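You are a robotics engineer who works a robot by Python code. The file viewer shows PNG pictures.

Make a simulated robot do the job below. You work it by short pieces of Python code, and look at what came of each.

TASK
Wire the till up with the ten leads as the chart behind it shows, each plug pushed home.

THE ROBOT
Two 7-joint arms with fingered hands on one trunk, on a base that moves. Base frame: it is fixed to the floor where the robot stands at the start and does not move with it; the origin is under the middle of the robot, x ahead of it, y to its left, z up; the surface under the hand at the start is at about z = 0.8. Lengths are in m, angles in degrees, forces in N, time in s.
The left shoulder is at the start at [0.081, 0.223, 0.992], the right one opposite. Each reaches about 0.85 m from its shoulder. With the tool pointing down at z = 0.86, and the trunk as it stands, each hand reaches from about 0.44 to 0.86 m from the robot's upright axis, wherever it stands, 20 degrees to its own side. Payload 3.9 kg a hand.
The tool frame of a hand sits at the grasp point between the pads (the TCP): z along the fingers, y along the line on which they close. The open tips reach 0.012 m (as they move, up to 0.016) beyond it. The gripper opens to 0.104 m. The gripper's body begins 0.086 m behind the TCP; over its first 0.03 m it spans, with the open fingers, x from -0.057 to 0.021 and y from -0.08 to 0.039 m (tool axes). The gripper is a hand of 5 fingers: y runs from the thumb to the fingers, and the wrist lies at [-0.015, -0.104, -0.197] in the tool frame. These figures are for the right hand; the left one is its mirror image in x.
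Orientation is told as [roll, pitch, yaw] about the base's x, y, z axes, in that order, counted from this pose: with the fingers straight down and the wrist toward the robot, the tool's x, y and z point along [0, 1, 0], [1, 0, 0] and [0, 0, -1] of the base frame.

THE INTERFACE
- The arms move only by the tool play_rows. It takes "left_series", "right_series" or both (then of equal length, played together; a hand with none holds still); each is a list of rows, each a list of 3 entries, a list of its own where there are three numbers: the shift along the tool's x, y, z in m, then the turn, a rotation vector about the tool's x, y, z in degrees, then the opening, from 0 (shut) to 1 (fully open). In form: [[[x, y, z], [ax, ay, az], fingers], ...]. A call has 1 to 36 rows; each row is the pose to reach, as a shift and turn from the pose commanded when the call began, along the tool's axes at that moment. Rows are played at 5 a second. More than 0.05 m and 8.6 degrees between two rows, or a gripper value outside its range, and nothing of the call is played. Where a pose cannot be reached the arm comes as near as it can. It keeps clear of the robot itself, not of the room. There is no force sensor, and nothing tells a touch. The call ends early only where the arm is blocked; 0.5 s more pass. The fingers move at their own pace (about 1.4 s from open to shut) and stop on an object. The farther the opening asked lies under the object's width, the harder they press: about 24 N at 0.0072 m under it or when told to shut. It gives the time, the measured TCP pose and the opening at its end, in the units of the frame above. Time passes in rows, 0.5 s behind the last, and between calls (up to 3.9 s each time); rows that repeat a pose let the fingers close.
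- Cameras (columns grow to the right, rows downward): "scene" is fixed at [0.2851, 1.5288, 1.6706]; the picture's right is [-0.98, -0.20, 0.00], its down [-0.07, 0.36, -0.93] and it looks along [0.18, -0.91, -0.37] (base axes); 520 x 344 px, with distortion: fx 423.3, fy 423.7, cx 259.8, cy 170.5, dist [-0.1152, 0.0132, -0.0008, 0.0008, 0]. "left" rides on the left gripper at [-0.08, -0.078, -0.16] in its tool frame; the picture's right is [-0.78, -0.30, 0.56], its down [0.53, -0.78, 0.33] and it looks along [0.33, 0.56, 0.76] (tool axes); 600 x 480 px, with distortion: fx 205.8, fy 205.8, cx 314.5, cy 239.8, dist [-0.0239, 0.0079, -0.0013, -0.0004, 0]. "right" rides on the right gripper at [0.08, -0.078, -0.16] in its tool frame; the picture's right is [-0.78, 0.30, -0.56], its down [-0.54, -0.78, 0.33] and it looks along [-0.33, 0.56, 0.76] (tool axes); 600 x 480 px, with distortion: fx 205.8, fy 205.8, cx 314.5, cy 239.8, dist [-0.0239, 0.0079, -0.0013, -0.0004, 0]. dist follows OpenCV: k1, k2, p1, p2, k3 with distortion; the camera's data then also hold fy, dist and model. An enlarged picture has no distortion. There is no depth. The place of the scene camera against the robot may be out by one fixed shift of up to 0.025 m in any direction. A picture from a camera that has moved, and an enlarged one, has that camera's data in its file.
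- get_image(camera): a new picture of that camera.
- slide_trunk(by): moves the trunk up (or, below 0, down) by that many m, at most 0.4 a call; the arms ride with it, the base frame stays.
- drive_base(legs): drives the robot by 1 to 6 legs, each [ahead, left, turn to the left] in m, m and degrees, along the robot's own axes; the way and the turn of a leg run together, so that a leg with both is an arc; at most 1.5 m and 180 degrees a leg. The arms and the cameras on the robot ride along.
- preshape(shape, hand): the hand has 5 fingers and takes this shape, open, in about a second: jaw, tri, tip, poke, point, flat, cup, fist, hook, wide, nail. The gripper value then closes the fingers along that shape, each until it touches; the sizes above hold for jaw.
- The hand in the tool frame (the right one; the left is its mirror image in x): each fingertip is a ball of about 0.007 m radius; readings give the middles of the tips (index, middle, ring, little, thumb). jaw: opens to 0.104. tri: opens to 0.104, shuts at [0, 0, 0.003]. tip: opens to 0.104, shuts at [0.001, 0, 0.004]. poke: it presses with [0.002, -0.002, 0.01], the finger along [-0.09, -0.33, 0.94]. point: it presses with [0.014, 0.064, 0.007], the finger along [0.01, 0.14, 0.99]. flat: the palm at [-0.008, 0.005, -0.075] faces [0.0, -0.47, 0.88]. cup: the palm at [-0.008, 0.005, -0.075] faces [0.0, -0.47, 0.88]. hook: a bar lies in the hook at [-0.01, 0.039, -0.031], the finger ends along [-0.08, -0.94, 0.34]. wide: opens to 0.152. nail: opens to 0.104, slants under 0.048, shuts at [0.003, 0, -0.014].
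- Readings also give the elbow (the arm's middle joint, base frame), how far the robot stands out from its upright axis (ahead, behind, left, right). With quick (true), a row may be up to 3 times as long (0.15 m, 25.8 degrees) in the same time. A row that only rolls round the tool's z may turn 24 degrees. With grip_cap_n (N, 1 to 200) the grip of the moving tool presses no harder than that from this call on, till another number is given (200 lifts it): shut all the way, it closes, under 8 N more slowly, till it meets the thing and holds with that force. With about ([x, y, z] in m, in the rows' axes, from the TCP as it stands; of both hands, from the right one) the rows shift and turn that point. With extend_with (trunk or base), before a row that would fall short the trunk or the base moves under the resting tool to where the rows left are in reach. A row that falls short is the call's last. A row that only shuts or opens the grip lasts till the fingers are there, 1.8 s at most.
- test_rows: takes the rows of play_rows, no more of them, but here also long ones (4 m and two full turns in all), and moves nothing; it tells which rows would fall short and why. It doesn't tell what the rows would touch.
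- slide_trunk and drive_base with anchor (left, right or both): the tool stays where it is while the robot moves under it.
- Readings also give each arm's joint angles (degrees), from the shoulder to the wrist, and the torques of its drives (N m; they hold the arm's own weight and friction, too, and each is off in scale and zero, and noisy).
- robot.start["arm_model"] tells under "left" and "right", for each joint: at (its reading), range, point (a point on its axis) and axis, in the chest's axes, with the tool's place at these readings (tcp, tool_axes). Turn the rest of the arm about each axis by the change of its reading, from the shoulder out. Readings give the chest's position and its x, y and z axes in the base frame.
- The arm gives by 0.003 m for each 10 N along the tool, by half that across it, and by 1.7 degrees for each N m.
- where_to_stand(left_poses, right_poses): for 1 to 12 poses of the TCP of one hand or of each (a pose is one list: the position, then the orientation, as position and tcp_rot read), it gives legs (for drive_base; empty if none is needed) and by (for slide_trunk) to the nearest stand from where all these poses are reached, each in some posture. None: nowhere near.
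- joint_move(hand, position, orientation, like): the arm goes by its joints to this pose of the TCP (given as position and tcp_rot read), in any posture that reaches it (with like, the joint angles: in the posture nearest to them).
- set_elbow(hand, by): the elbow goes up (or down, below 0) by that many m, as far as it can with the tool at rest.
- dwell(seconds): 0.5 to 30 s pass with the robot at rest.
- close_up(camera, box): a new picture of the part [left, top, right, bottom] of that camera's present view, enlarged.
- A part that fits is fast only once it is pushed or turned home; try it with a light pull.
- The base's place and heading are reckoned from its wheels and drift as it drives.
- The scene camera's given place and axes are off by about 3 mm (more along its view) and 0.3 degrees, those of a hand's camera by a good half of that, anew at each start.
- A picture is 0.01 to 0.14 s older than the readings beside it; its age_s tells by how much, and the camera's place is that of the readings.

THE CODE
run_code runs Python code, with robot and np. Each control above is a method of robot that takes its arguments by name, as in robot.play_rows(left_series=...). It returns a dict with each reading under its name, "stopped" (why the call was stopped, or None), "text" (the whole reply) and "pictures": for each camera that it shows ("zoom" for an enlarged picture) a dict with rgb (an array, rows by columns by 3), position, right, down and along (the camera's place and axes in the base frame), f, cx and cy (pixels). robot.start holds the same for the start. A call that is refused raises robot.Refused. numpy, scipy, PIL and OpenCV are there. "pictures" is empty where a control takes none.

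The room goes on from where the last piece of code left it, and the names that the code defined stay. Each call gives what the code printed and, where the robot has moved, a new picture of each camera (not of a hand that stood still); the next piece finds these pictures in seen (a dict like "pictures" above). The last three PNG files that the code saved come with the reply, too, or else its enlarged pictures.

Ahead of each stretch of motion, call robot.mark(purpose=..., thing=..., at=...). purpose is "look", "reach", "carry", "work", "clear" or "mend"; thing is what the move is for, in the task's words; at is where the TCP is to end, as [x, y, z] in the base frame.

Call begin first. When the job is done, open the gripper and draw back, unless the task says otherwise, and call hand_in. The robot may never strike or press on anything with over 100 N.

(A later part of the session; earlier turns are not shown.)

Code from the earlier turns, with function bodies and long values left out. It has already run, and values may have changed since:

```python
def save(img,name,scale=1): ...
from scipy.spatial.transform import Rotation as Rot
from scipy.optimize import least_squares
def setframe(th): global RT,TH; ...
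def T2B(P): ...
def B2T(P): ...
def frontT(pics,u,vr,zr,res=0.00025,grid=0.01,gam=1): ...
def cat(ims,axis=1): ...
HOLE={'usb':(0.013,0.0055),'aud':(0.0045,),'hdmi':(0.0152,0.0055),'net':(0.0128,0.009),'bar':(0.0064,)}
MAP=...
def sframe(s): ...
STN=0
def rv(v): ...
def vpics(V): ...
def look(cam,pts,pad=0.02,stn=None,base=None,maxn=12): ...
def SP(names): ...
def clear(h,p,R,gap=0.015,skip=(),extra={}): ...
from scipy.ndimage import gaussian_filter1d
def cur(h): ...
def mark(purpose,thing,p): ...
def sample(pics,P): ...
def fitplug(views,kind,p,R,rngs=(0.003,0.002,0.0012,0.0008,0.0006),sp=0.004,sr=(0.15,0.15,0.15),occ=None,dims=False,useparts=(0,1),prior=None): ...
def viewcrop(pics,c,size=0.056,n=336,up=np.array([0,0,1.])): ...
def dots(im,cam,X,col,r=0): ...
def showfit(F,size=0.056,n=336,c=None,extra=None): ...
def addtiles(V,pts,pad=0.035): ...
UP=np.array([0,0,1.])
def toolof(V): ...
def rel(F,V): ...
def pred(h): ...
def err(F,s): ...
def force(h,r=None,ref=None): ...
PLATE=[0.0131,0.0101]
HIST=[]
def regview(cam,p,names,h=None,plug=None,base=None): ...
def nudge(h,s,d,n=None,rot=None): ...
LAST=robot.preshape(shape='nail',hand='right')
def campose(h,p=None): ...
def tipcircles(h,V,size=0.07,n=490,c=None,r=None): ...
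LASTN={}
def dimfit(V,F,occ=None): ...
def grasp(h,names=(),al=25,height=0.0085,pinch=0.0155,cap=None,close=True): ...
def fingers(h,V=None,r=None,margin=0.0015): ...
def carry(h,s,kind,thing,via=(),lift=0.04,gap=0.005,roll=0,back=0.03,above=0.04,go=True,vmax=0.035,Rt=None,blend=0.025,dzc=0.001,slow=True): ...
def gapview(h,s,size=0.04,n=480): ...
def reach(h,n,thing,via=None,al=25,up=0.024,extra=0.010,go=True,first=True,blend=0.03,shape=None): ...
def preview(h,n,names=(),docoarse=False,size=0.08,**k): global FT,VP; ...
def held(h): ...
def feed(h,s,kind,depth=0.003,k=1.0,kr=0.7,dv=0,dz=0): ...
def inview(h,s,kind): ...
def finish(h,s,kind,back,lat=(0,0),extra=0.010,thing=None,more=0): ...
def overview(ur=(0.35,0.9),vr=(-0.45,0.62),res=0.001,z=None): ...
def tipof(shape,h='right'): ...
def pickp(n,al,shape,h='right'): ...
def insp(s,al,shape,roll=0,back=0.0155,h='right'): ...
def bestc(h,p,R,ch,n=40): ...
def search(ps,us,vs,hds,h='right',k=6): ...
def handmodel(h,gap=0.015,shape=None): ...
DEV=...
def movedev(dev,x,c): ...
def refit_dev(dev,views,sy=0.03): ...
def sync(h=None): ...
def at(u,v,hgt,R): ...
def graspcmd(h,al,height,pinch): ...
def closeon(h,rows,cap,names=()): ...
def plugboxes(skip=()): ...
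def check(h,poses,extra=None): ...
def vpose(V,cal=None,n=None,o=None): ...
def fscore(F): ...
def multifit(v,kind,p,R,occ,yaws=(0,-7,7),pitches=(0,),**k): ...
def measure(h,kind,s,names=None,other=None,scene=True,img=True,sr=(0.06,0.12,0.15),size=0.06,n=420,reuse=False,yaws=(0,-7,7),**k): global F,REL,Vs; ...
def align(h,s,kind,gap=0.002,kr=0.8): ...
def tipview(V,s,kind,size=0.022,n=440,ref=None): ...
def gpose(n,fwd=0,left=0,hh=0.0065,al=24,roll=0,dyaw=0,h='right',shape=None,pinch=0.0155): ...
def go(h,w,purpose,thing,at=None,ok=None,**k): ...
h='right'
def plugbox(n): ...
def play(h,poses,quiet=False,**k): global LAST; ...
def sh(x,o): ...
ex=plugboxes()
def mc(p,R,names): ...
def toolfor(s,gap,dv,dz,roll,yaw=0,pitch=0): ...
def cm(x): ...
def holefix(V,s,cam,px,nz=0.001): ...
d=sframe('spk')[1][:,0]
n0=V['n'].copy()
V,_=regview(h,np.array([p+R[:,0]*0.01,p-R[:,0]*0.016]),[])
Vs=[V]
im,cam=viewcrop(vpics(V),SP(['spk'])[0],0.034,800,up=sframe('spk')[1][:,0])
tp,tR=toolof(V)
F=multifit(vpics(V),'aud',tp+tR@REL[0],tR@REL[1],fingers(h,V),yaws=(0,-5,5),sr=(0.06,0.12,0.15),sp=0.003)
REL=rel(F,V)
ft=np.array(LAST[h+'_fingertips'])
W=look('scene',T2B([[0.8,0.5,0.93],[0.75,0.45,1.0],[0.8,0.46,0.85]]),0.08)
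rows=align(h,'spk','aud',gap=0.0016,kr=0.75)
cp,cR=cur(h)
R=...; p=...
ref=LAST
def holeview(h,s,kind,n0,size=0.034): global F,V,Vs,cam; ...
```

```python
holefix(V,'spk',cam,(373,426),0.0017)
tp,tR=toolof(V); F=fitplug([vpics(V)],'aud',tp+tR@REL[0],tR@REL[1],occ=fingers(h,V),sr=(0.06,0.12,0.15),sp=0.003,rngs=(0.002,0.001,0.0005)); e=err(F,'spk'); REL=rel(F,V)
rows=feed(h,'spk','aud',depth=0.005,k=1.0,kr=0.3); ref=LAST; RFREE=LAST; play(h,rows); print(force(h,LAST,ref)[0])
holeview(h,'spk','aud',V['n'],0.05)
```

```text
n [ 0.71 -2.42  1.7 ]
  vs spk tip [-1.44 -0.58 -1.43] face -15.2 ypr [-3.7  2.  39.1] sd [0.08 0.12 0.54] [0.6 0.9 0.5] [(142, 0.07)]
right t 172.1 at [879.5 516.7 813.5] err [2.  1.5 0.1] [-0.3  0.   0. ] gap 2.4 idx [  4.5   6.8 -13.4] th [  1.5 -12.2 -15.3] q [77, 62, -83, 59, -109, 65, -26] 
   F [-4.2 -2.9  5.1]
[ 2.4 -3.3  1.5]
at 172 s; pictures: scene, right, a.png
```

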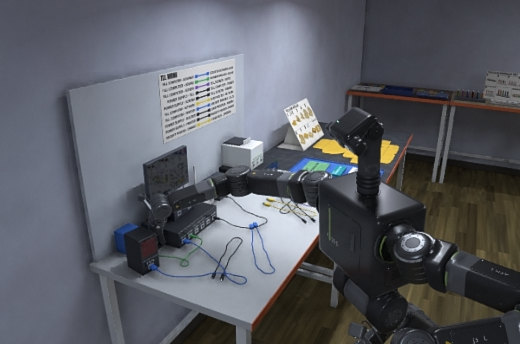

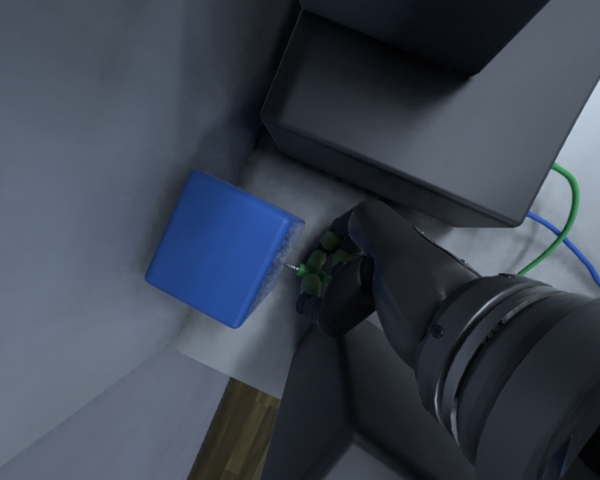

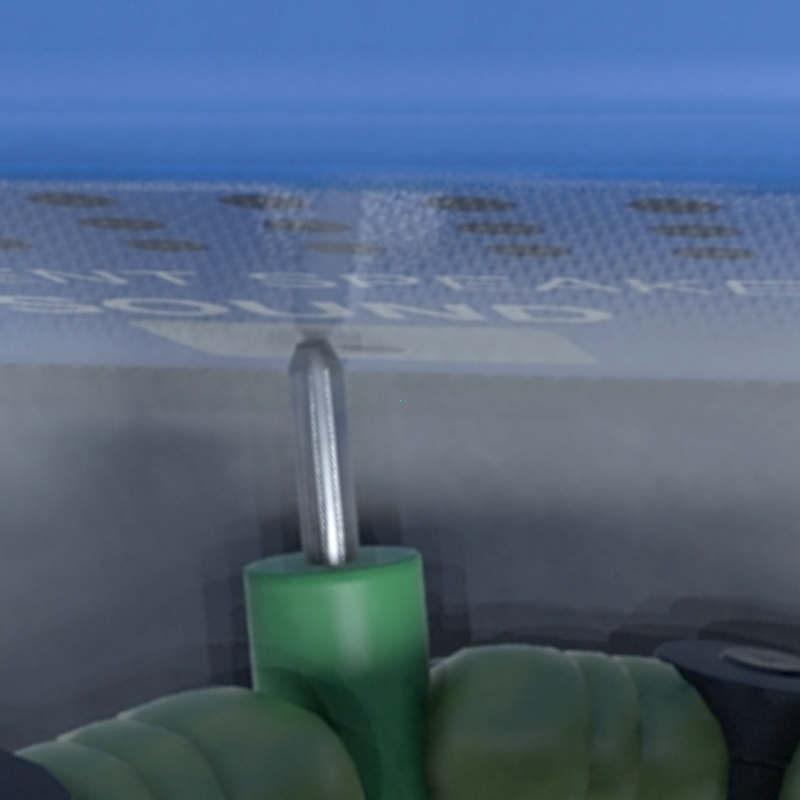

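```python
print(PLATE,HOLE)
def platefit(V,s,x0,occ=None,plug=None,show=True,rngs=(0.0006,0.0003,0.0002),pol=None):
    """free fit of the plate (du,dv,dz,yaw) in one view"""
    m0=list(MAP[s]); pics=vpics(V); C=pics[0]['position']; x=np.array(x0,float); w,hh=PLATE; pol=pol or (1 if s[0]=='r' or s[:2]=='pr' else -1)
    def segs(x):
        c,Rs=sframe([m0[0]+x[0],m0[1]+x[1],m0[2]+x[2],m0[3]+x[3]]); y,z=Rs[:,1],Rs[:,2]; X=[];T=[]
        for sg in(-1,1):
            for t in np.linspace(-0.0105,0.0105,30): X.append(c+sg*z*hh+y*t);T.append(y)
            for t in np.linspace(-0.007,0.007,20): X.append(c+sg*y*w+z*t);T.append(z)
        X=np.array(X);T=np.array(T); n=np.cross(T,X-C); n/=np.linalg.norm(n,axis=1)[:,None]; n*=np.sign(((X-c)*n).sum(1))[:,None]; return X,T,n
    for rng in rngs:
        X,T,n=segs(x); st=0.00002; ts=np.arange(-rng-0.0002,rng+0.0002,st); acc=0
        for o in(-1,0,1):
            cc,dn=sample(pics,(X+T*o*0.0003)[:,None,:]+ts[None,:,None]*n[:,None,:]); acc=acc+np.nan_to_num(cc)[...,:2].mean(2)/3
        g=gaussian_filter1d(acc,4,axis=1,order=1,mode='nearest')*pol; sc=g*np.exp(-0.5*(ts/rng)**2)*((g>=np.roll(g,1,1))&(g>=np.roll(g,-1,1))); i=sc.argmax(1); Y=X+ts[i][:,None]*n; gg=g[np.arange(len(i)),i]; ok=gg>0.4*np.median(gg)
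        N=np.cross(T,Y-C); N/=np.linalg.norm(N,axis=1)[:,None]
        f=lambda x:((segs(x)[0]-C)*N).sum(1)[ok]/0.00002
        so=least_squares(f,x,x_scale=[1e-3,1e-3,1e-3,1],loss='cauchy'); x=so.x
    sd=np.sqrt(np.diag(np.linalg.inv(so.jac.T@so.jac))); print('  plate',(x[:3]*1000).round(2),x[3].round(2),'sd',(sd[:3]*1000).round(2),'res',np.median(np.abs(so.fun)).round(2)*0.02,ok.sum())
    im,cam=viewcrop(pics,T2B(np.array(m0[:3])+x[:3]),0.034,800,up=RT[:,0]); dots(im,cam,Y[ok],(255,0,0)); return x,im[300:500]
VL=V
x,im1=platefit(V,'spk',[0.0036,0.002,0,-2.3])
tp,tR=toolof(V); F=multifit(vpics(V),'aud',tp+tR@REL[0],tR@REL[1],fingers(h,V),yaws=(0,7),sr=(0.06,0.12,0.15),sp=0.003); e=err(F,'spk'); REL=rel(F,V); print((REL[0]*1000).round(1))
ims=[im1]
for k in(-2,-1):
    Vk=HIST[k][3][0]; print(HIST[k][1]['t'],B2T(Vk['n'][:3])*1000); x2,im2=platefit(Vk,'spk',[0.0,0.0007,0,0] if k==-2 else [-0.0002,0,0,0]); ims.append(im2)
save(cat(ims,0),'a.png')
```

```text
[0.0131, 0.0101] {'usb': (0.013, 0.0055), 'aud': (0.0045,), 'hdmi': (0.0152, 0.0055), 'net': (0.0128, 0.009), 'bar': (0.0064,)}
  plate [3.56 1.65 0.66] -2.62 sd [0.03 0.06 0.27] res 0.0192 97
  vs spk tip [3.77 5.23 1.48] face -10.0 ypr [ 5.6  2.  39. ] sd [0.11 0.14 0.64] [0.6 0.8 0.4] [(145, 0.06)]
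[14.9 -2.7 -5.1]
167.3 [-0.06434013  0.09699661  0.70153859]
  plate [ 0.24  1.01 -2.31] -0.3 sd [0.03 0.05 0.34] res 0.0182 100
169.0 [ 0.89278365 -2.16859926  1.7       ]
  plate [ 0.3  -0.12 -8.28] -0.44 sd [0.06 0.21 0.88] res 0.0172 59
at 172 s; pictures: a.png
```

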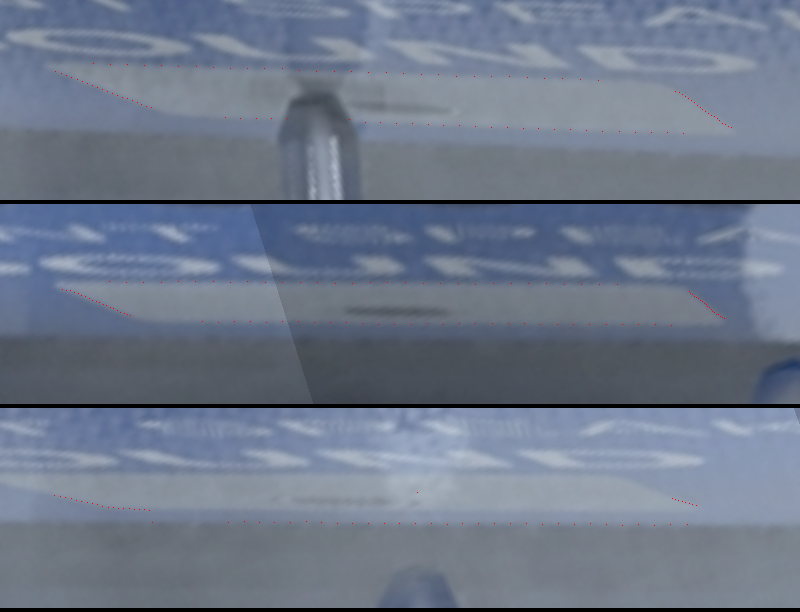

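```python
print(DEV.keys())
c0=np.array(MAP['spk'][:3]); dev=[k for k in DEV if 'spk' in DEV[k][0]]; print(dev)
if dev: movedev(dev[0],np.array([0.0032,0.0018,np.radians(-2.6)]),c0)
else:
    DEV['speaker']=(['spk'],['speaker']); movedev('speaker',np.array([0.0032,0.0018,np.radians(-2.6)]),c0)
e=err(F,'spk')
cp,cR=cur(h); d=sframe('spk')[1][:,0]
rows=align(h,'spk','aud',gap=0.0022,kr=0.65); rows=[(cp-d*0.002,cR,0)]+[(p-UP*0.0007,R,g) for p,R,g in rows[-2:]]
for p,R,g in rows: print((B2T(p)*1000).round(1),clear(h,p+tp-cp,R,0.011,extra=ex)[:3])
for k in (0.008,0.016,0.022): print(k,clear(h,rows[-1][0]+tp-cp+d*k,rows[-1][1],0.011,extra=ex,skip=('speaker',))[:3])
```

```text
dict_keys(['comp', 'stand', 'router', 'psu', 'printer', 'speaker', 'cash'])
['speaker']
  vs spk tip [0.44 3.41 1.48] face -13.2 ypr [ 8.2  2.  39. ] sd [0.11 0.14 0.64] [0.6 0.8 0.4] [(145, 0.06)]
[875.5 515.4 813.4] [(4.6, 'scanner', 'thumb'), (6.4, 'table', 'index'), (11.3, 'comp', 'palm1')]
[875.9 514.7 811.1] [(3.2, 'scanner', 'thumb'), (3.9, 'table', 'index'), (13.0, 'comp', 'palm1')]
[875.5 514.5 810.6] [(2.4, 'scanner', 'thumb'), (3.4, 'table', 'index'), (13.5, 'comp', 'palm1')]
0.008 [(3.4, 'table', 'index'), (6.1, 'scanner', 'wrist'), (13.1, 'comp', 'palm1')]
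0.016 [(3.4, 'table', 'index'), (5.0, 'scanner', 'wrist'), (12.6, 'comp', 'palm1')]
0.022 [(3.4, 'table', 'index'), (4.0, 'scanner', 'wrist'), (12.2, 'comp', 'palm1')]
at 172 s; pictures: none, as the robot has not moved
```

```python
ref=LAST; mark('mend','green plug at the speaker SOUND socket',rows[-1][0]); play(h,rows); print(force(h,LAST,ref)[0])
holeview(h,'spk','aud',V['n'])
x,im1=platefit(V,'spk',[0.0004,0.0,0,0],rngs=(0.001,0.0006,0.0003,0.0002)); save(im1,'b.png')
tp,tR=toolof(V); F=multifit(vpics(V),'aud',tp+tR@REL[0],tR@REL[1],fingers(h,V),yaws=(0,-6),sr=(0.06,0.12,0.15),sp=0.003); e=err(F,'spk'); REL=rel(F,V); print((REL[0]*1000).round(1))
```

```text
right t 173.3 at [879.1 513.5 810.1] err [ 3.7 -1.  -0.5] [-0.2  0.  -0.1] gap 2.2 idx [  6.2   7.1 -13.4] th [  3.1 -12.2 -15.5] q [76, 62, -84, 61, -112, 65, -17] 
   F [-5.3  0.2  2.9]
[-1.1  3.  -2.3]
  plate [ 0.38 -0.1   0.93] -0.21 sd [0.03 0.04 0.18] res 0.0184 96
  vs spk tip [ 0.38  0.51 -5.22] face -13.2 ypr [  3.  -10.7  38.8] sd [0.11 0.19 0.84] [0.6 1.  0.5] [(136, 0.18)]
[13.1  0.2  2.1]
at 173 s; pictures: scene, right, a.png, b.png
```

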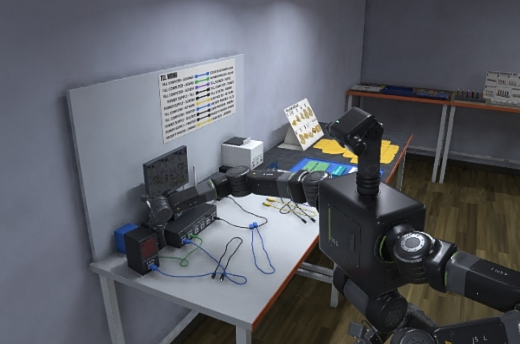

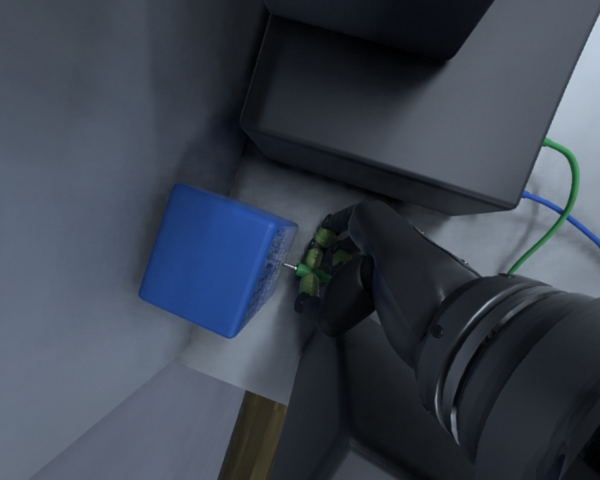

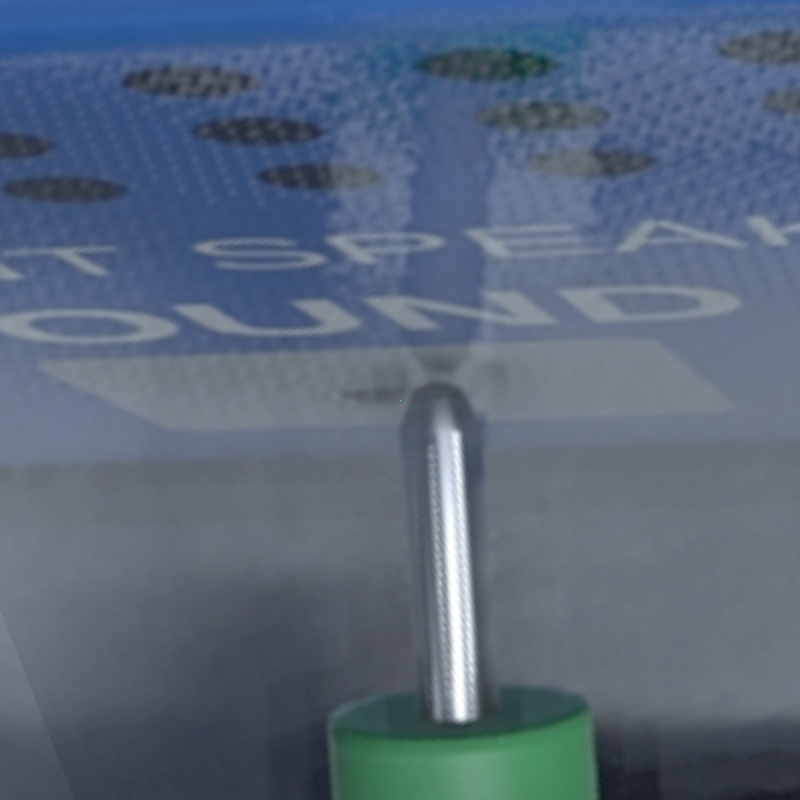

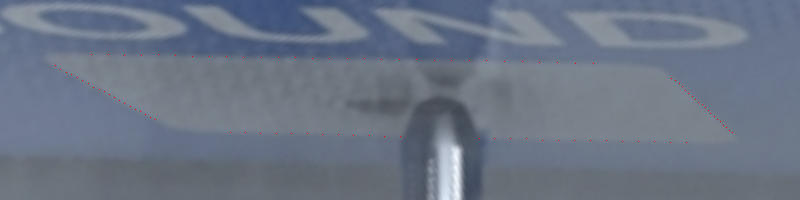

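```python
addtiles(V,np.array([F['p']-F['R'][:,0]*0.018]),0.02)
c,Rs=sframe('spk'); res=[]
for pit in(-2,-6,-10):
  for z0 in(1.5,-1):
    Rp=Rs@Rot.from_euler('ZYX',[3,pit,39],degrees=True).as_matrix(); tipp=c+Rs@np.array([0.0,-0.0012,z0*1e-3])
    G=fitplug([vpics(V)],'aud',tipp-Rp[:,0]*0.0138,Rp,occ=fingers(h,V),sr=(0.06,0.12,0.15),sp=0.003,rngs=(0.001,0.0006,0.0004)); e=err(G,'spk'); res.append((G['st'][0][1],G))
F=min(res,key=lambda x:x[0])[1]; save(showfit(F,0.056,800,c=F['p']-F['R'][:,0]*0.006),'a.png')
ft=np.array(LAST[h+'_fingertips']); print([(F['R'].T@(tp+tR@f_-F['p'])*1000).round(1).tolist() for f_ in ft[[0,4]]])
```

```text
vs spk tip [-0.13 -2.93  3.86] face -13.7 ypr [-1.5 -9.2 39.4] sd [0.18 0.17 0.83] [0.6 2.  1. ] [(74, 0.15)]
  vs spk tip [ 0.17 -2.5   1.03] face -13.6 ypr [-0.8 -5.  39.2] sd [0.12 0.2  0.87] [0.6 2.2 1.1] [(77, 0.16)]
  vs spk tip [ 0.27 -2.47  1.86] face -13.5 ypr [ 0.2 -2.1 39.2] sd [0.15 0.17 0.82] [0.6 1.  0.5] [(80, 0.14)]
  vs spk tip [ 0.02 -2.21  1.26] face -13.7 ypr [ 1.8 -4.7 39.1] sd [0.16 0.2  0.9 ] [0.6 1.8 1. ] [(61, 0.12)]
  vs spk tip [ 0.1  -2.51  2.39] face -13.6 ypr [ 1.3 -5.8 39.2] sd [0.19 0.21 0.96] [0.6 2.4 1.3] [(63, 0.15)]
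  vs spk tip [-0.69 -2.    0.13] face -14.2 ypr [  3.4 -11.2  38.9] sd [0.2  0.19 0.92] [0.6 1.7 0.9] [(81, 0.13)]
[[-12.6, -9.5, 3.9], [-15.7, 9.9, 4.3]]
at 174 s; pictures: a.png
```

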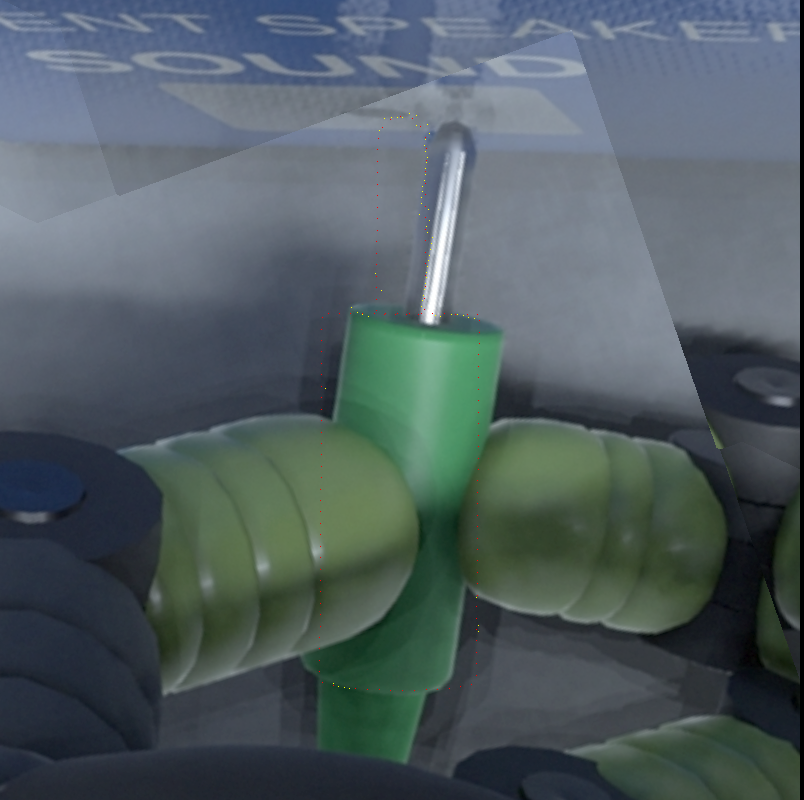

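```python
LAST=robot.get_image(camera='right') if False else LAST
r_=robot.get_image(camera='right'); print(r_['text'][:1500])
holeview(h,'spk','aud',V['n'])
x,im1=platefit(V,'spk',[0.0004,0.0,0,0],rngs=(0.001,0.0006,0.0003,0.0002))
tp,tR=toolof(V); res=[]
for pit in(0,-6):
  for z0 in(1.5,-1):
    Rp=Rs@Rot.from_euler('ZYX',[-6,pit,39],degrees=True).as_matrix(); tipp=c+Rs@np.array([-0.0005,-0.005,z0*1e-3])
    G=fitplug([vpics(V)],'aud',tipp-Rp[:,0]*0.0138,Rp,occ=fingers(h,V),sr=(0.06,0.12,0.15),sp=0.003,rngs=(0.002,0.001,0.0006,0.0004)); e=err(G,'spk'); res.append((G['st'][0][1],G))
F=min(res,key=lambda x:x[0])[1]; save(showfit(F,0.056,800,c=F['p']-F['R'][:,0]*0.006),'b.png')
```

```text
taken
  plate [-0.76 -0.08  5.85] -0.09 sd [0.06 0.09 0.34] res 0.0188 60
  vs spk tip [-1.36 -5.31 -1.51] face -15.1 ypr [-5.1  0.6 39. ] sd [0.12 0.12 0.62] [0.6 0.9 0.5] [(145, 0.05)]
  vs spk tip [-1.33 -5.26 -1.7 ] face -15.1 ypr [-5.2  0.5 39. ] sd [0.13 0.12 0.63] [0.6 0.9 0.5] [(146, 0.05)]
  vs spk tip [-1.68 -5.82  0.83] face -15.2 ypr [-7.3 -8.9 39.2] sd [0.15 0.12 0.65] [0.6 1.2 0.6] [(142, 0.05)]
  vs spk tip [-1.29 -5.22 -1.9 ] face -15.0 ypr [-5.2  0.2 38.9] sd [0.13 0.13 0.67] [0.6 0.9 0.5] [(146, 0.05)]
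at 174 s; pictures: a.png, b.png
```

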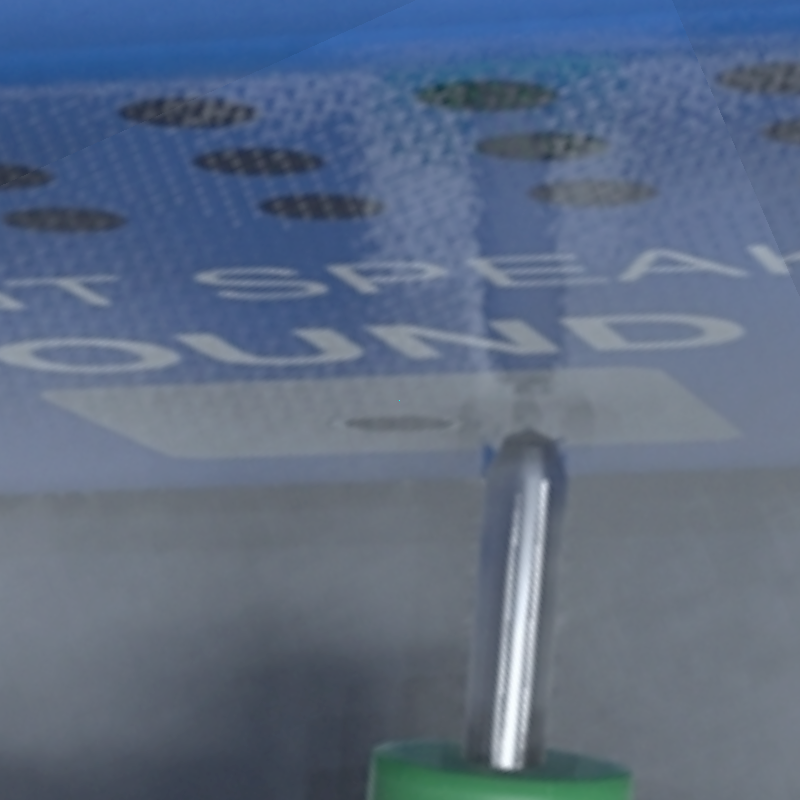

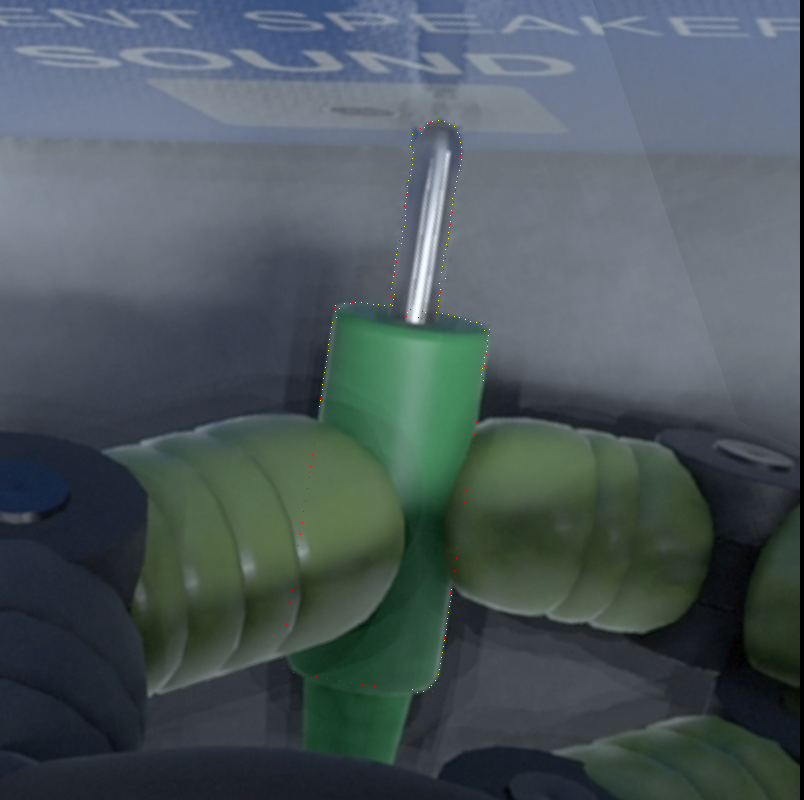

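```python
holefix(V,'spk',cam,(399,424),0.0021)
tp,tR=toolof(V); Rp=Rs@Rot.from_euler('ZYX',[-5,0,39],degrees=True).as_matrix(); tipp=c+Rs@np.array([-0.0005,-0.0053,-0.0012])
F=fitplug([vpics(V)],'aud',tipp-Rp[:,0]*0.0138,Rp,occ=fingers(h,V),sr=(0.06,0.05,0.15),sp=0.003,rngs=(0.001,0.0006,0.0004)); e,a=err(F,'spk'); REL=rel(F,V)
rows=nudge(h,'spk',[-0.6,-e[1]-0.3,-e[2]],n=2); ref=LAST; play(h,rows); print(force(h,LAST,ref)[0])
```

```text
n [ 1.69 -2.61  2.1 ]
  vs spk tip [-0.44 -5.66 -0.02] face -14.0 ypr [-6.8 -6.8 39.1] sd [0.15 0.12 0.67] [0.6 1.3 0.6] [(143, 0.07)]
right t 174.6 at [878.2 520.1 809.3] err [ 3.   0.2 -1.3] [-0.1  0.2 -0.1] gap 1.4 idx [  4.2   6.9 -12.2] th [  4.  -10.6 -14.9] q [76, 61, -84, 60, -112, 66, -17] 
   F [-8.  -0.6  5.9]
[-2.7 -0.8  3.1]
at 175 s; pictures: scene, right
```

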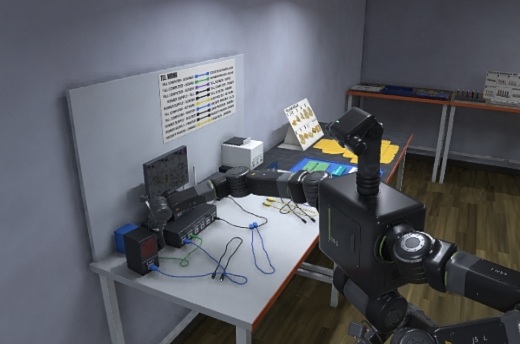

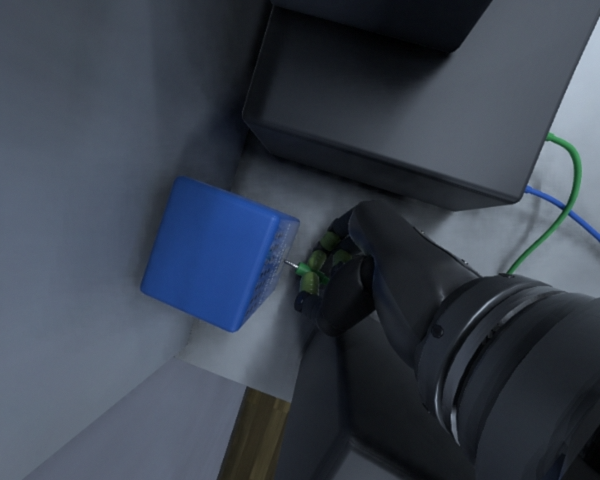

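```python
holeview(h,'spk','aud',V['n'])
tp,tR=toolof(V); F=fitplug([vpics(V)],'aud',tp+tR@REL[0],tR@REL[1],occ=fingers(h,V),sr=(0.06,0.08,0.15),sp=0.003,rngs=(0.002,0.001,0.0005)); e=err(F,'spk')
```

```text
vs spk tip [ 1.46  1.84 -0.55] face -12.2 ypr [-4.7 -7.7 38.9] sd [0.13 0.12 0.61] [0.6 1.3 0.6] [(139, 0.07)]
at 175 s; pictures: a.png
```

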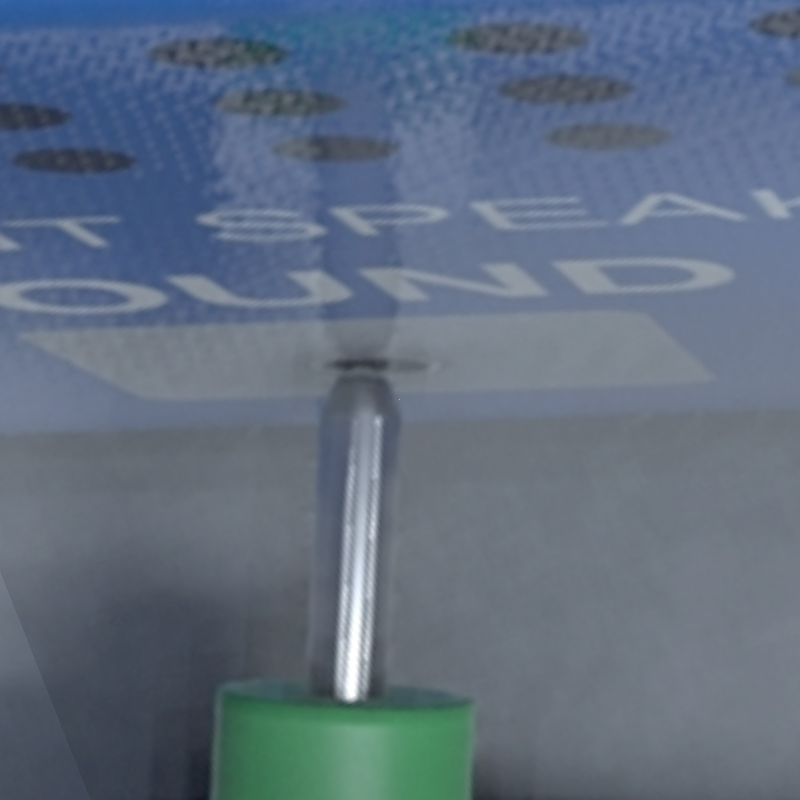

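```python
cp,cR=cur(h); c,Rs=sframe('spk')
rows=[(cp+Rs@np.array(x)*1e-3,cR,0) for x in([1.2,-0.5,0.3],[2.8,-0.8,0.7],[4.6,-1.3,1.5],[6.5,-1.8,2.5])]
ref=LAST; mark('work','green plug into the speaker SOUND socket',cp+Rs[:,0]*0.02); play(h,rows); print(force(h,LAST,ref)[0])
holeview(h,'spk','aud',V['n'],0.05)
```

```text
right t 176.2 at [882.8 518.2 812.6] err [ 1.3  0.5 -0.5] [-0.1  0.  -0.1] gap 2.0 idx [  5.6   7.2 -13. ] th [  2.4 -10.9 -15.4] q [77, 61, -83, 59, -112, 66, -18] 
   F [-5.1 -2.2  7.1]
[ 2.9 -1.6  1.3]
at 176 s; pictures: scene, right, a.png
```

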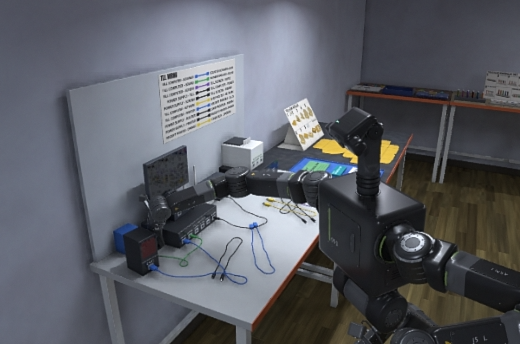

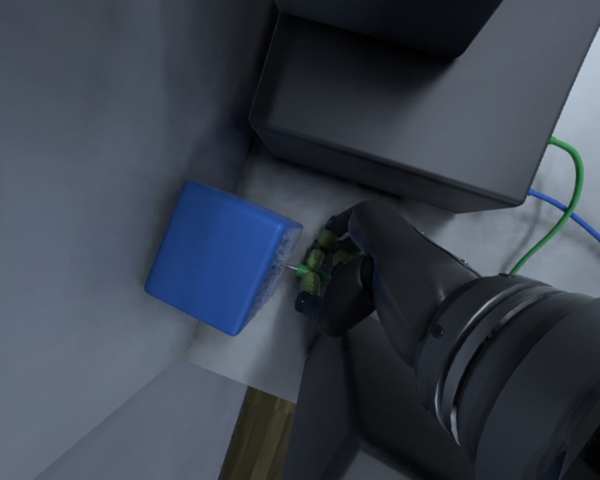

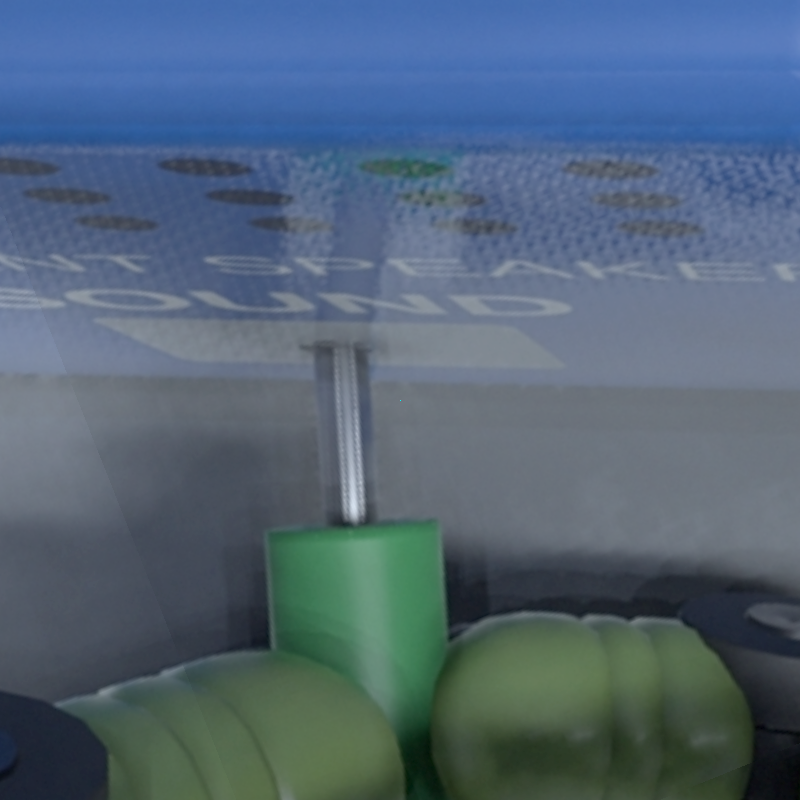

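```python
movedev('speaker',np.array([0.0015,0.002,np.radians(-1.5)]),np.array(MAP['spk'][:3]))
cp,cR=cur(h); c,Rs=sframe('spk')
rows=[(cp+Rs@np.array(x)*1e-3,cR,0) for x in([2,0.8,0.8],[4.5,1.4,1.5],[7,1.6,1.8],[9.5,1.6,1.8],[12,1.6,1.8],[14,1.6,1.8])]
print(clear(h,toolof(V)[0]+rows[-1][0]-cp,cR,0.011,extra=ex,skip=('speaker',))[:3])
play(h,rows); print(force(h,LAST,ref)[0])
holeview(h,'spk','aud',V['n'],0.06)
```

```text
[(1.0, 'scanner', 'wrist'), (7.7, 'table', 'index'), (16.1, 'comp', 'palm1')]
right t 177.9 at [895.2 516.3 813.7] err [-0.5 -1.8 -1.2] [-0.4  0.1 -0.3] gap 1.6 idx [  4.2   6.5 -13.7] th [  2.3 -12.6 -15. ] q [77, 59, -83, 54, -111, 65, -21] 
   F [3.8 1.1 6.9]
[11.5  1.4  1.2]
at 178 s; pictures: scene, right, a.png
```

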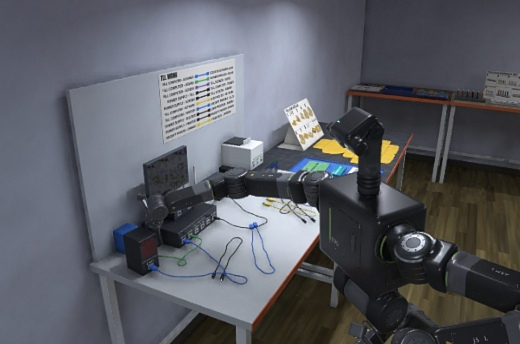

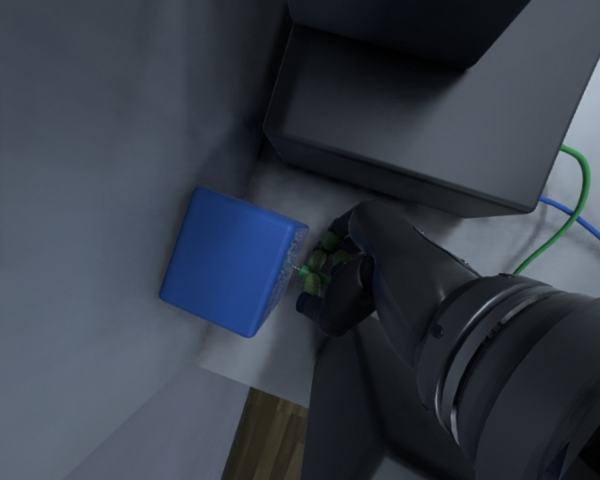

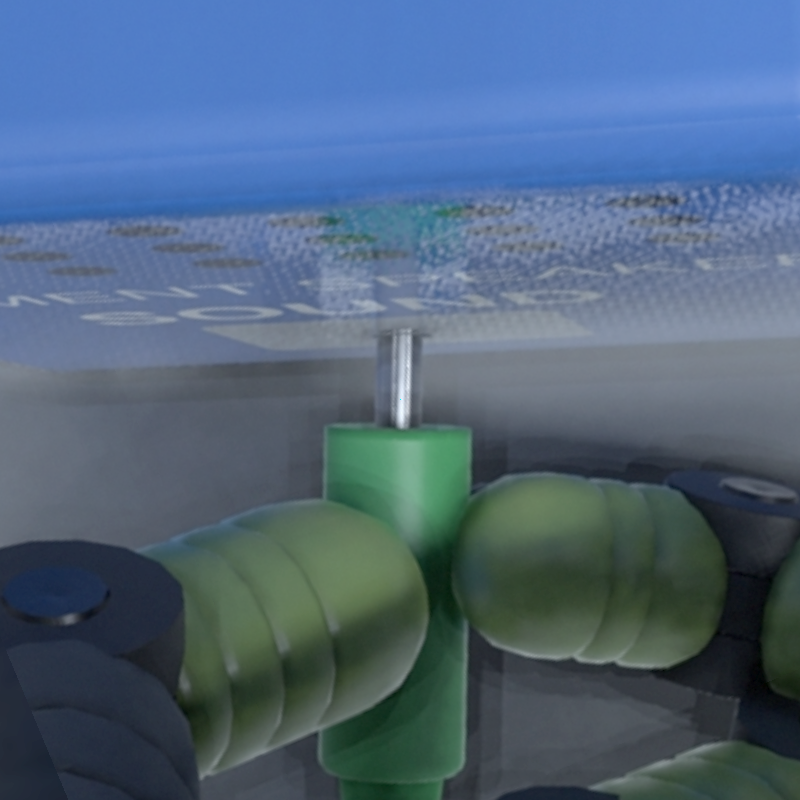

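```python
holeview(h,'spk','aud',V['n'],0.06)
movedev('speaker',np.array([0.005,0.0,np.radians(3.6)]),np.array(MAP['spk'][:3]))
x,im1=platefit(V,'spk',[0.0004,0.0,0,0],rngs=(0.0008,0.0005,0.0003,0.0002))
c,Rs=sframe('spk'); tp,tR=toolof(V)
for pit in(4,-3,-9):
    Rp=Rs@Rot.from_euler('ZYX',[-2,pit,39],degrees=True).as_matrix()
    G=fitplug([vpics(V)],'aud',c-Rs[:,0]*0.007,Rp,occ=fingers(h,V),sr=(0.06,0.08,0.15),sp=0.003,rngs=(0.002,0.001,0.0006,0.0004),useparts=(0,)); e=err(G,'spk')
ft=np.array(LAST[h+'_fingertips']); print([(Rs.T@(tp+tR@f_-c)*1000).round(1).tolist() for f_ in ft[[0,4]]], B2T(vpose(V)[0]))
print(clear(h,tp,tR,0.011,extra=ex)[:4])
W=look('scene',T2B([[0.8,0.5,0.93],[0.75,0.45,1.0],[0.8,0.56,0.85],[0.93,0.52,0.85]]),0.08)
save(viewcrop(vpics(W),T2B([0.82,0.51,0.9]),0.3,800)[0],'b.png'); save(showfit(G,0.06,700),'a.png')
```

```text
plate [ 0.   -0.9   0.96] -2.22 sd [0.04 0.07 0.32] res 0.0194 94
  vs spk tip [ 6.69 -0.91 -0.84] face -7.0 ypr [-5.8 -3.9 39. ] sd [0.07 0.23 0.92] [0.6 1.2 0.6] [(81, 0.02)]
  vs spk tip [ 6.73 -0.76 -1.49] face -7.0 ypr [-5.3 -1.9 39.1] sd [0.08 0.21 0.8 ] [0.6 1.4 0.8] [(71, 0.02)]
  vs spk tip [ 6.7  -1.05 -0.27] face -7.0 ypr [-6.  -4.7 39.5] sd [0.08 0.24 0.97] [0.6 1.2 0.6] [(81, 0.02)]
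[[-18.4, -9.9, 0.1], [-21.0, 4.9, 12.2]] [0.88878448 0.46484502 1.00968555]
[(2.3, 'scanner', 'wrist'), (8.0, 'table', 'index'), (12.9, 'speaker', 'index'), (15.0, 'comp', 'palm1')]
at 178 s; pictures: b.png, a.png
```

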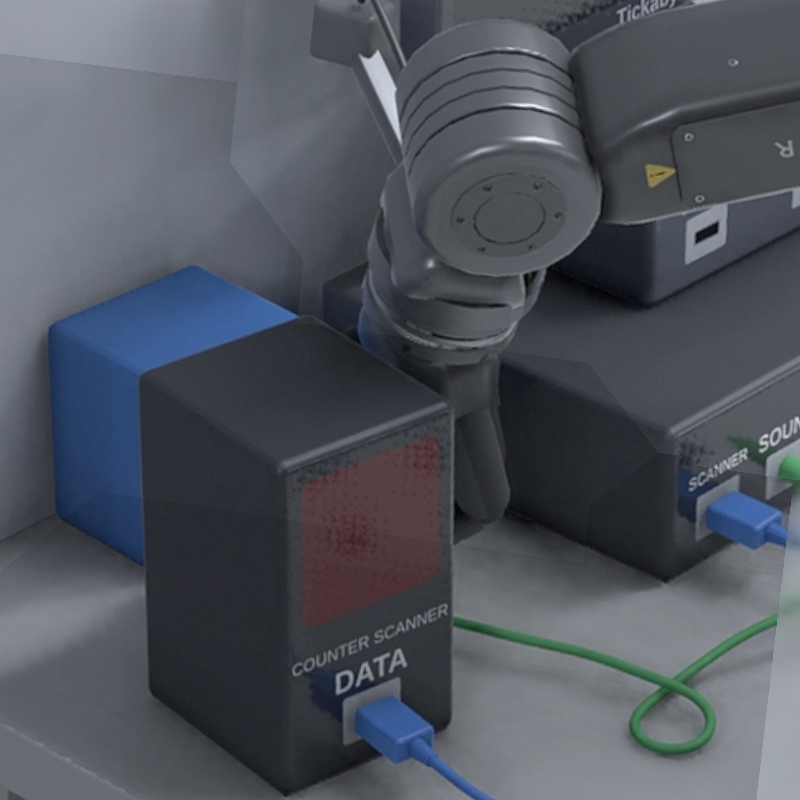

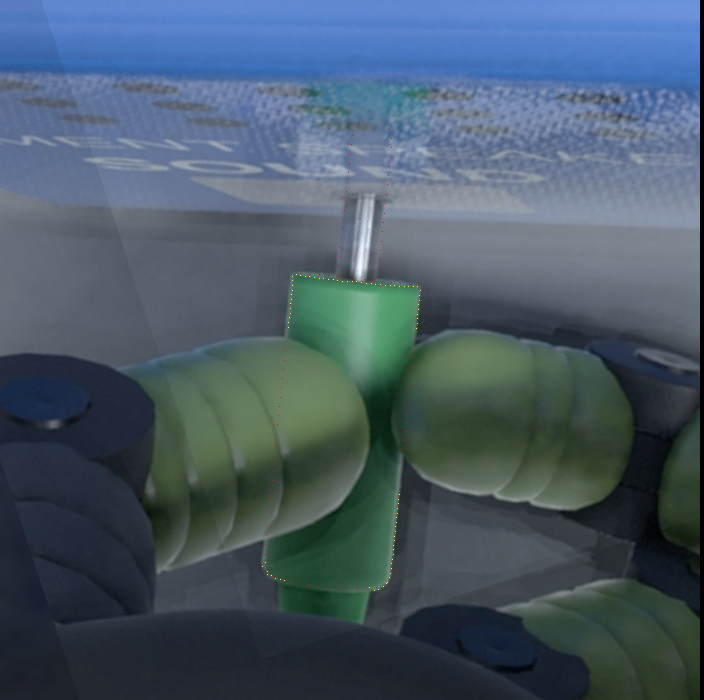

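```python
movedev('speaker',np.array([0.0,-0.0007,np.radians(-2.2)]),np.array(MAP['spk'][:3]))
cp,cR=cur(h); c,Rs=sframe('spk'); Rz_=lambda a: rv(UP*np.radians(a))
rows=[(cp+Rs@np.array(x[:3])*1e-3,Rz_(x[3])@cR,0) for x in([0,-1.3,1.2,0.7],[1,-2.0,1.8,1.3],[3,-2.0,1.8,1.5],[5.2,-2.0,1.8,1.5],[7.5,-2.0,1.8,1.5])]
play(h,rows); print(force(h,LAST,ref)[0])
holeview(h,'spk','aud',V['n'],0.06)
```

```text
right t 179.2 at [898.5 512.5 817.2] err [-4.6 -3.1  0.5] [-0.7  0.2 -0.2] gap 1.6 idx [  4.2   6.5 -13.7] th [  1.1 -11.6 -15.7] q [77, 58, -83, 51, -110, 65, -25] 
   F [8.5 4.1 6. ]
[16.1  4.3  0.4]
at 179 s; pictures: scene, right, a.png
```

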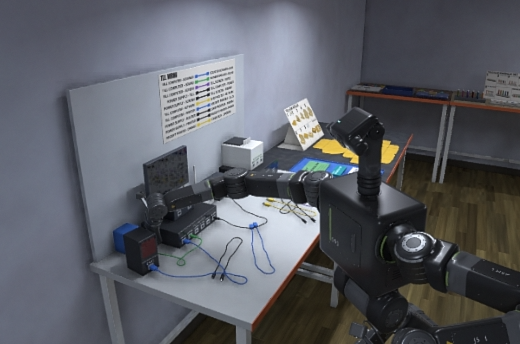

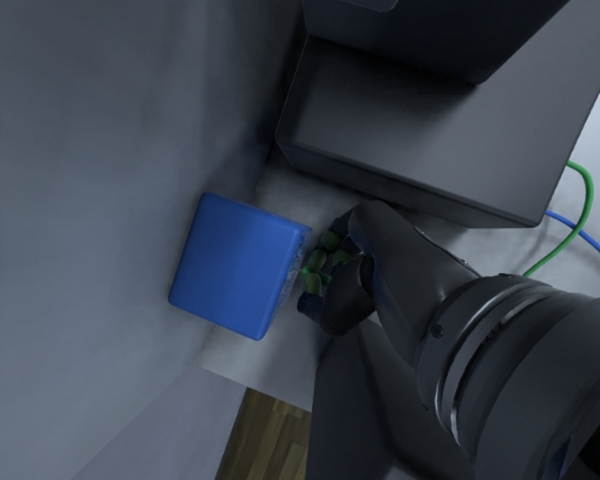

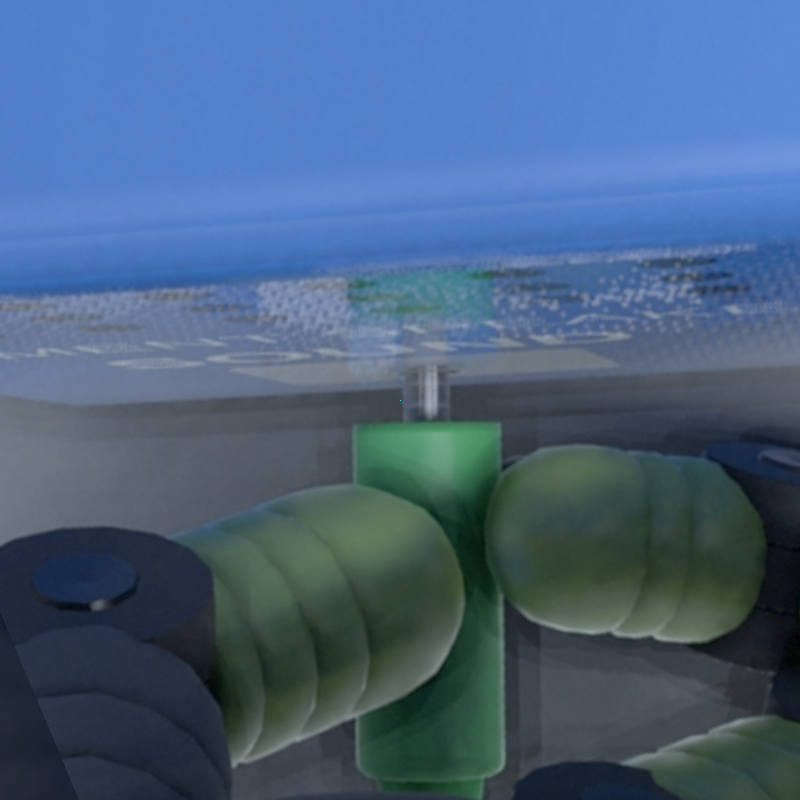

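```python
movedev('speaker',np.array([0.0025,-0.0022,np.radians(3.5)]),np.array(MAP['spk'][:3])); print(MAP['spk'])
cp,cR=cur(h); c,Rs=sframe('spk'); g=0.017/0.104
rows=[(cp+Rs@np.array(x[:3])*1e-3,cR,x[3]) for x in([-3.5,-1.0,0,0],[-7,-1.5,-0.3,0],[-7,-1.5,-0.3,g],[-11,-2,-0.3,g],[-15,-2.2,-0.3,g])]
tp,tR=toolof(V); print(clear(h,tp+Rs@np.array([-0.009,0,0]),tR,0.017,extra=ex)[:3])
mark('work','green plug in the speaker SOUND socket, new grip',rows[-1][0]); play(h,rows); print(force(h,LAST,ref)[0])
```

```text
[0.9132562523258805, 0.5065116362049256, 0.8226668748965179, np.float64(-4.440892098500626e-16), 'aud']
[(8.3, 'scanner', 'wrist'), (8.4, 'table', 'index'), (10.4, 'comp', 'palm1')]
right t 181.4 at [889.6 513.9 817.8] err [1.6 0.5 1.4] [-0.4 -0.1 -0. ] gap 17.6 idx [  2.8  15.8 -12.7] th [  2.5 -16.4 -15.2] q [77, 61, -83, 57, -112, 65, -22] 
   F [-4.5 -1.5  3. ]
[ 3.4 -1.1 -2.8]
at 181 s; pictures: scene, right
```

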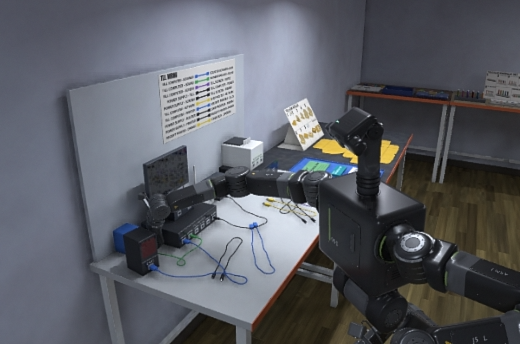

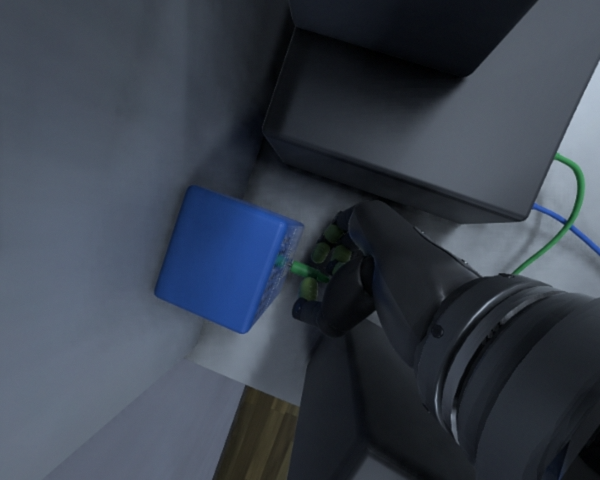

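```python
holeview(h,'spk','aud',V['n'],0.06)
x,im1=platefit(V,'spk',[0.0004,0.0,0,0],rngs=(0.0015,0.0008,0.0005,0.0003,0.0002))
c,Rs=sframe('spk'); tp,tR=toolof(V)
for pit in(4,-4):
    Rp=Rs@Rot.from_euler('ZYX',[-1,pit,39],degrees=True).as_matrix()
    G=fitplug([vpics(V)],'aud',c-Rs[:,0]*0.004,Rp,occ=fingers(h,V),sr=(0.06,0.08,0.15),sp=0.003,rngs=(0.002,0.001,0.0006,0.0004),useparts=(0,)); e=err(G,'spk')
ft=np.array(LAST[h+'_fingertips']); print([(Rs.T@(tp+tR@f_-c)*1000).round(1).tolist() for f_ in ft[[0,4]]], B2T(vpose(V)[0]))
save(showfit(G,0.07,700,c=G['p']-G['R'][:,0]*0.01),'b.png')
```

```text
plate [ 0.21 -2.26  2.17] -1.47 sd [0.09 0.12 0.55] res 0.11660000000000001 74
  vs spk tip [ 8.45 -0.2  -3.33] face -5.3 ypr [-0.8  3.7 39. ] sd [0.12 0.19 0.8 ] [0.6 1.3 0.6] [(133, 0.04)]
  vs spk tip [ 8.75 -0.34 -2.55] face -5.0 ypr [-1.5  0.5 39. ] sd [0.17 0.18 0.77] [0.6 1.7 0.8] [(132, 0.03)]
[[-25.5, -16.6, -5.0], [-27.6, 7.4, 16.6]] [0.88513568 0.46130755 1.01157394]
at 181 s; pictures: a.png, b.png
```

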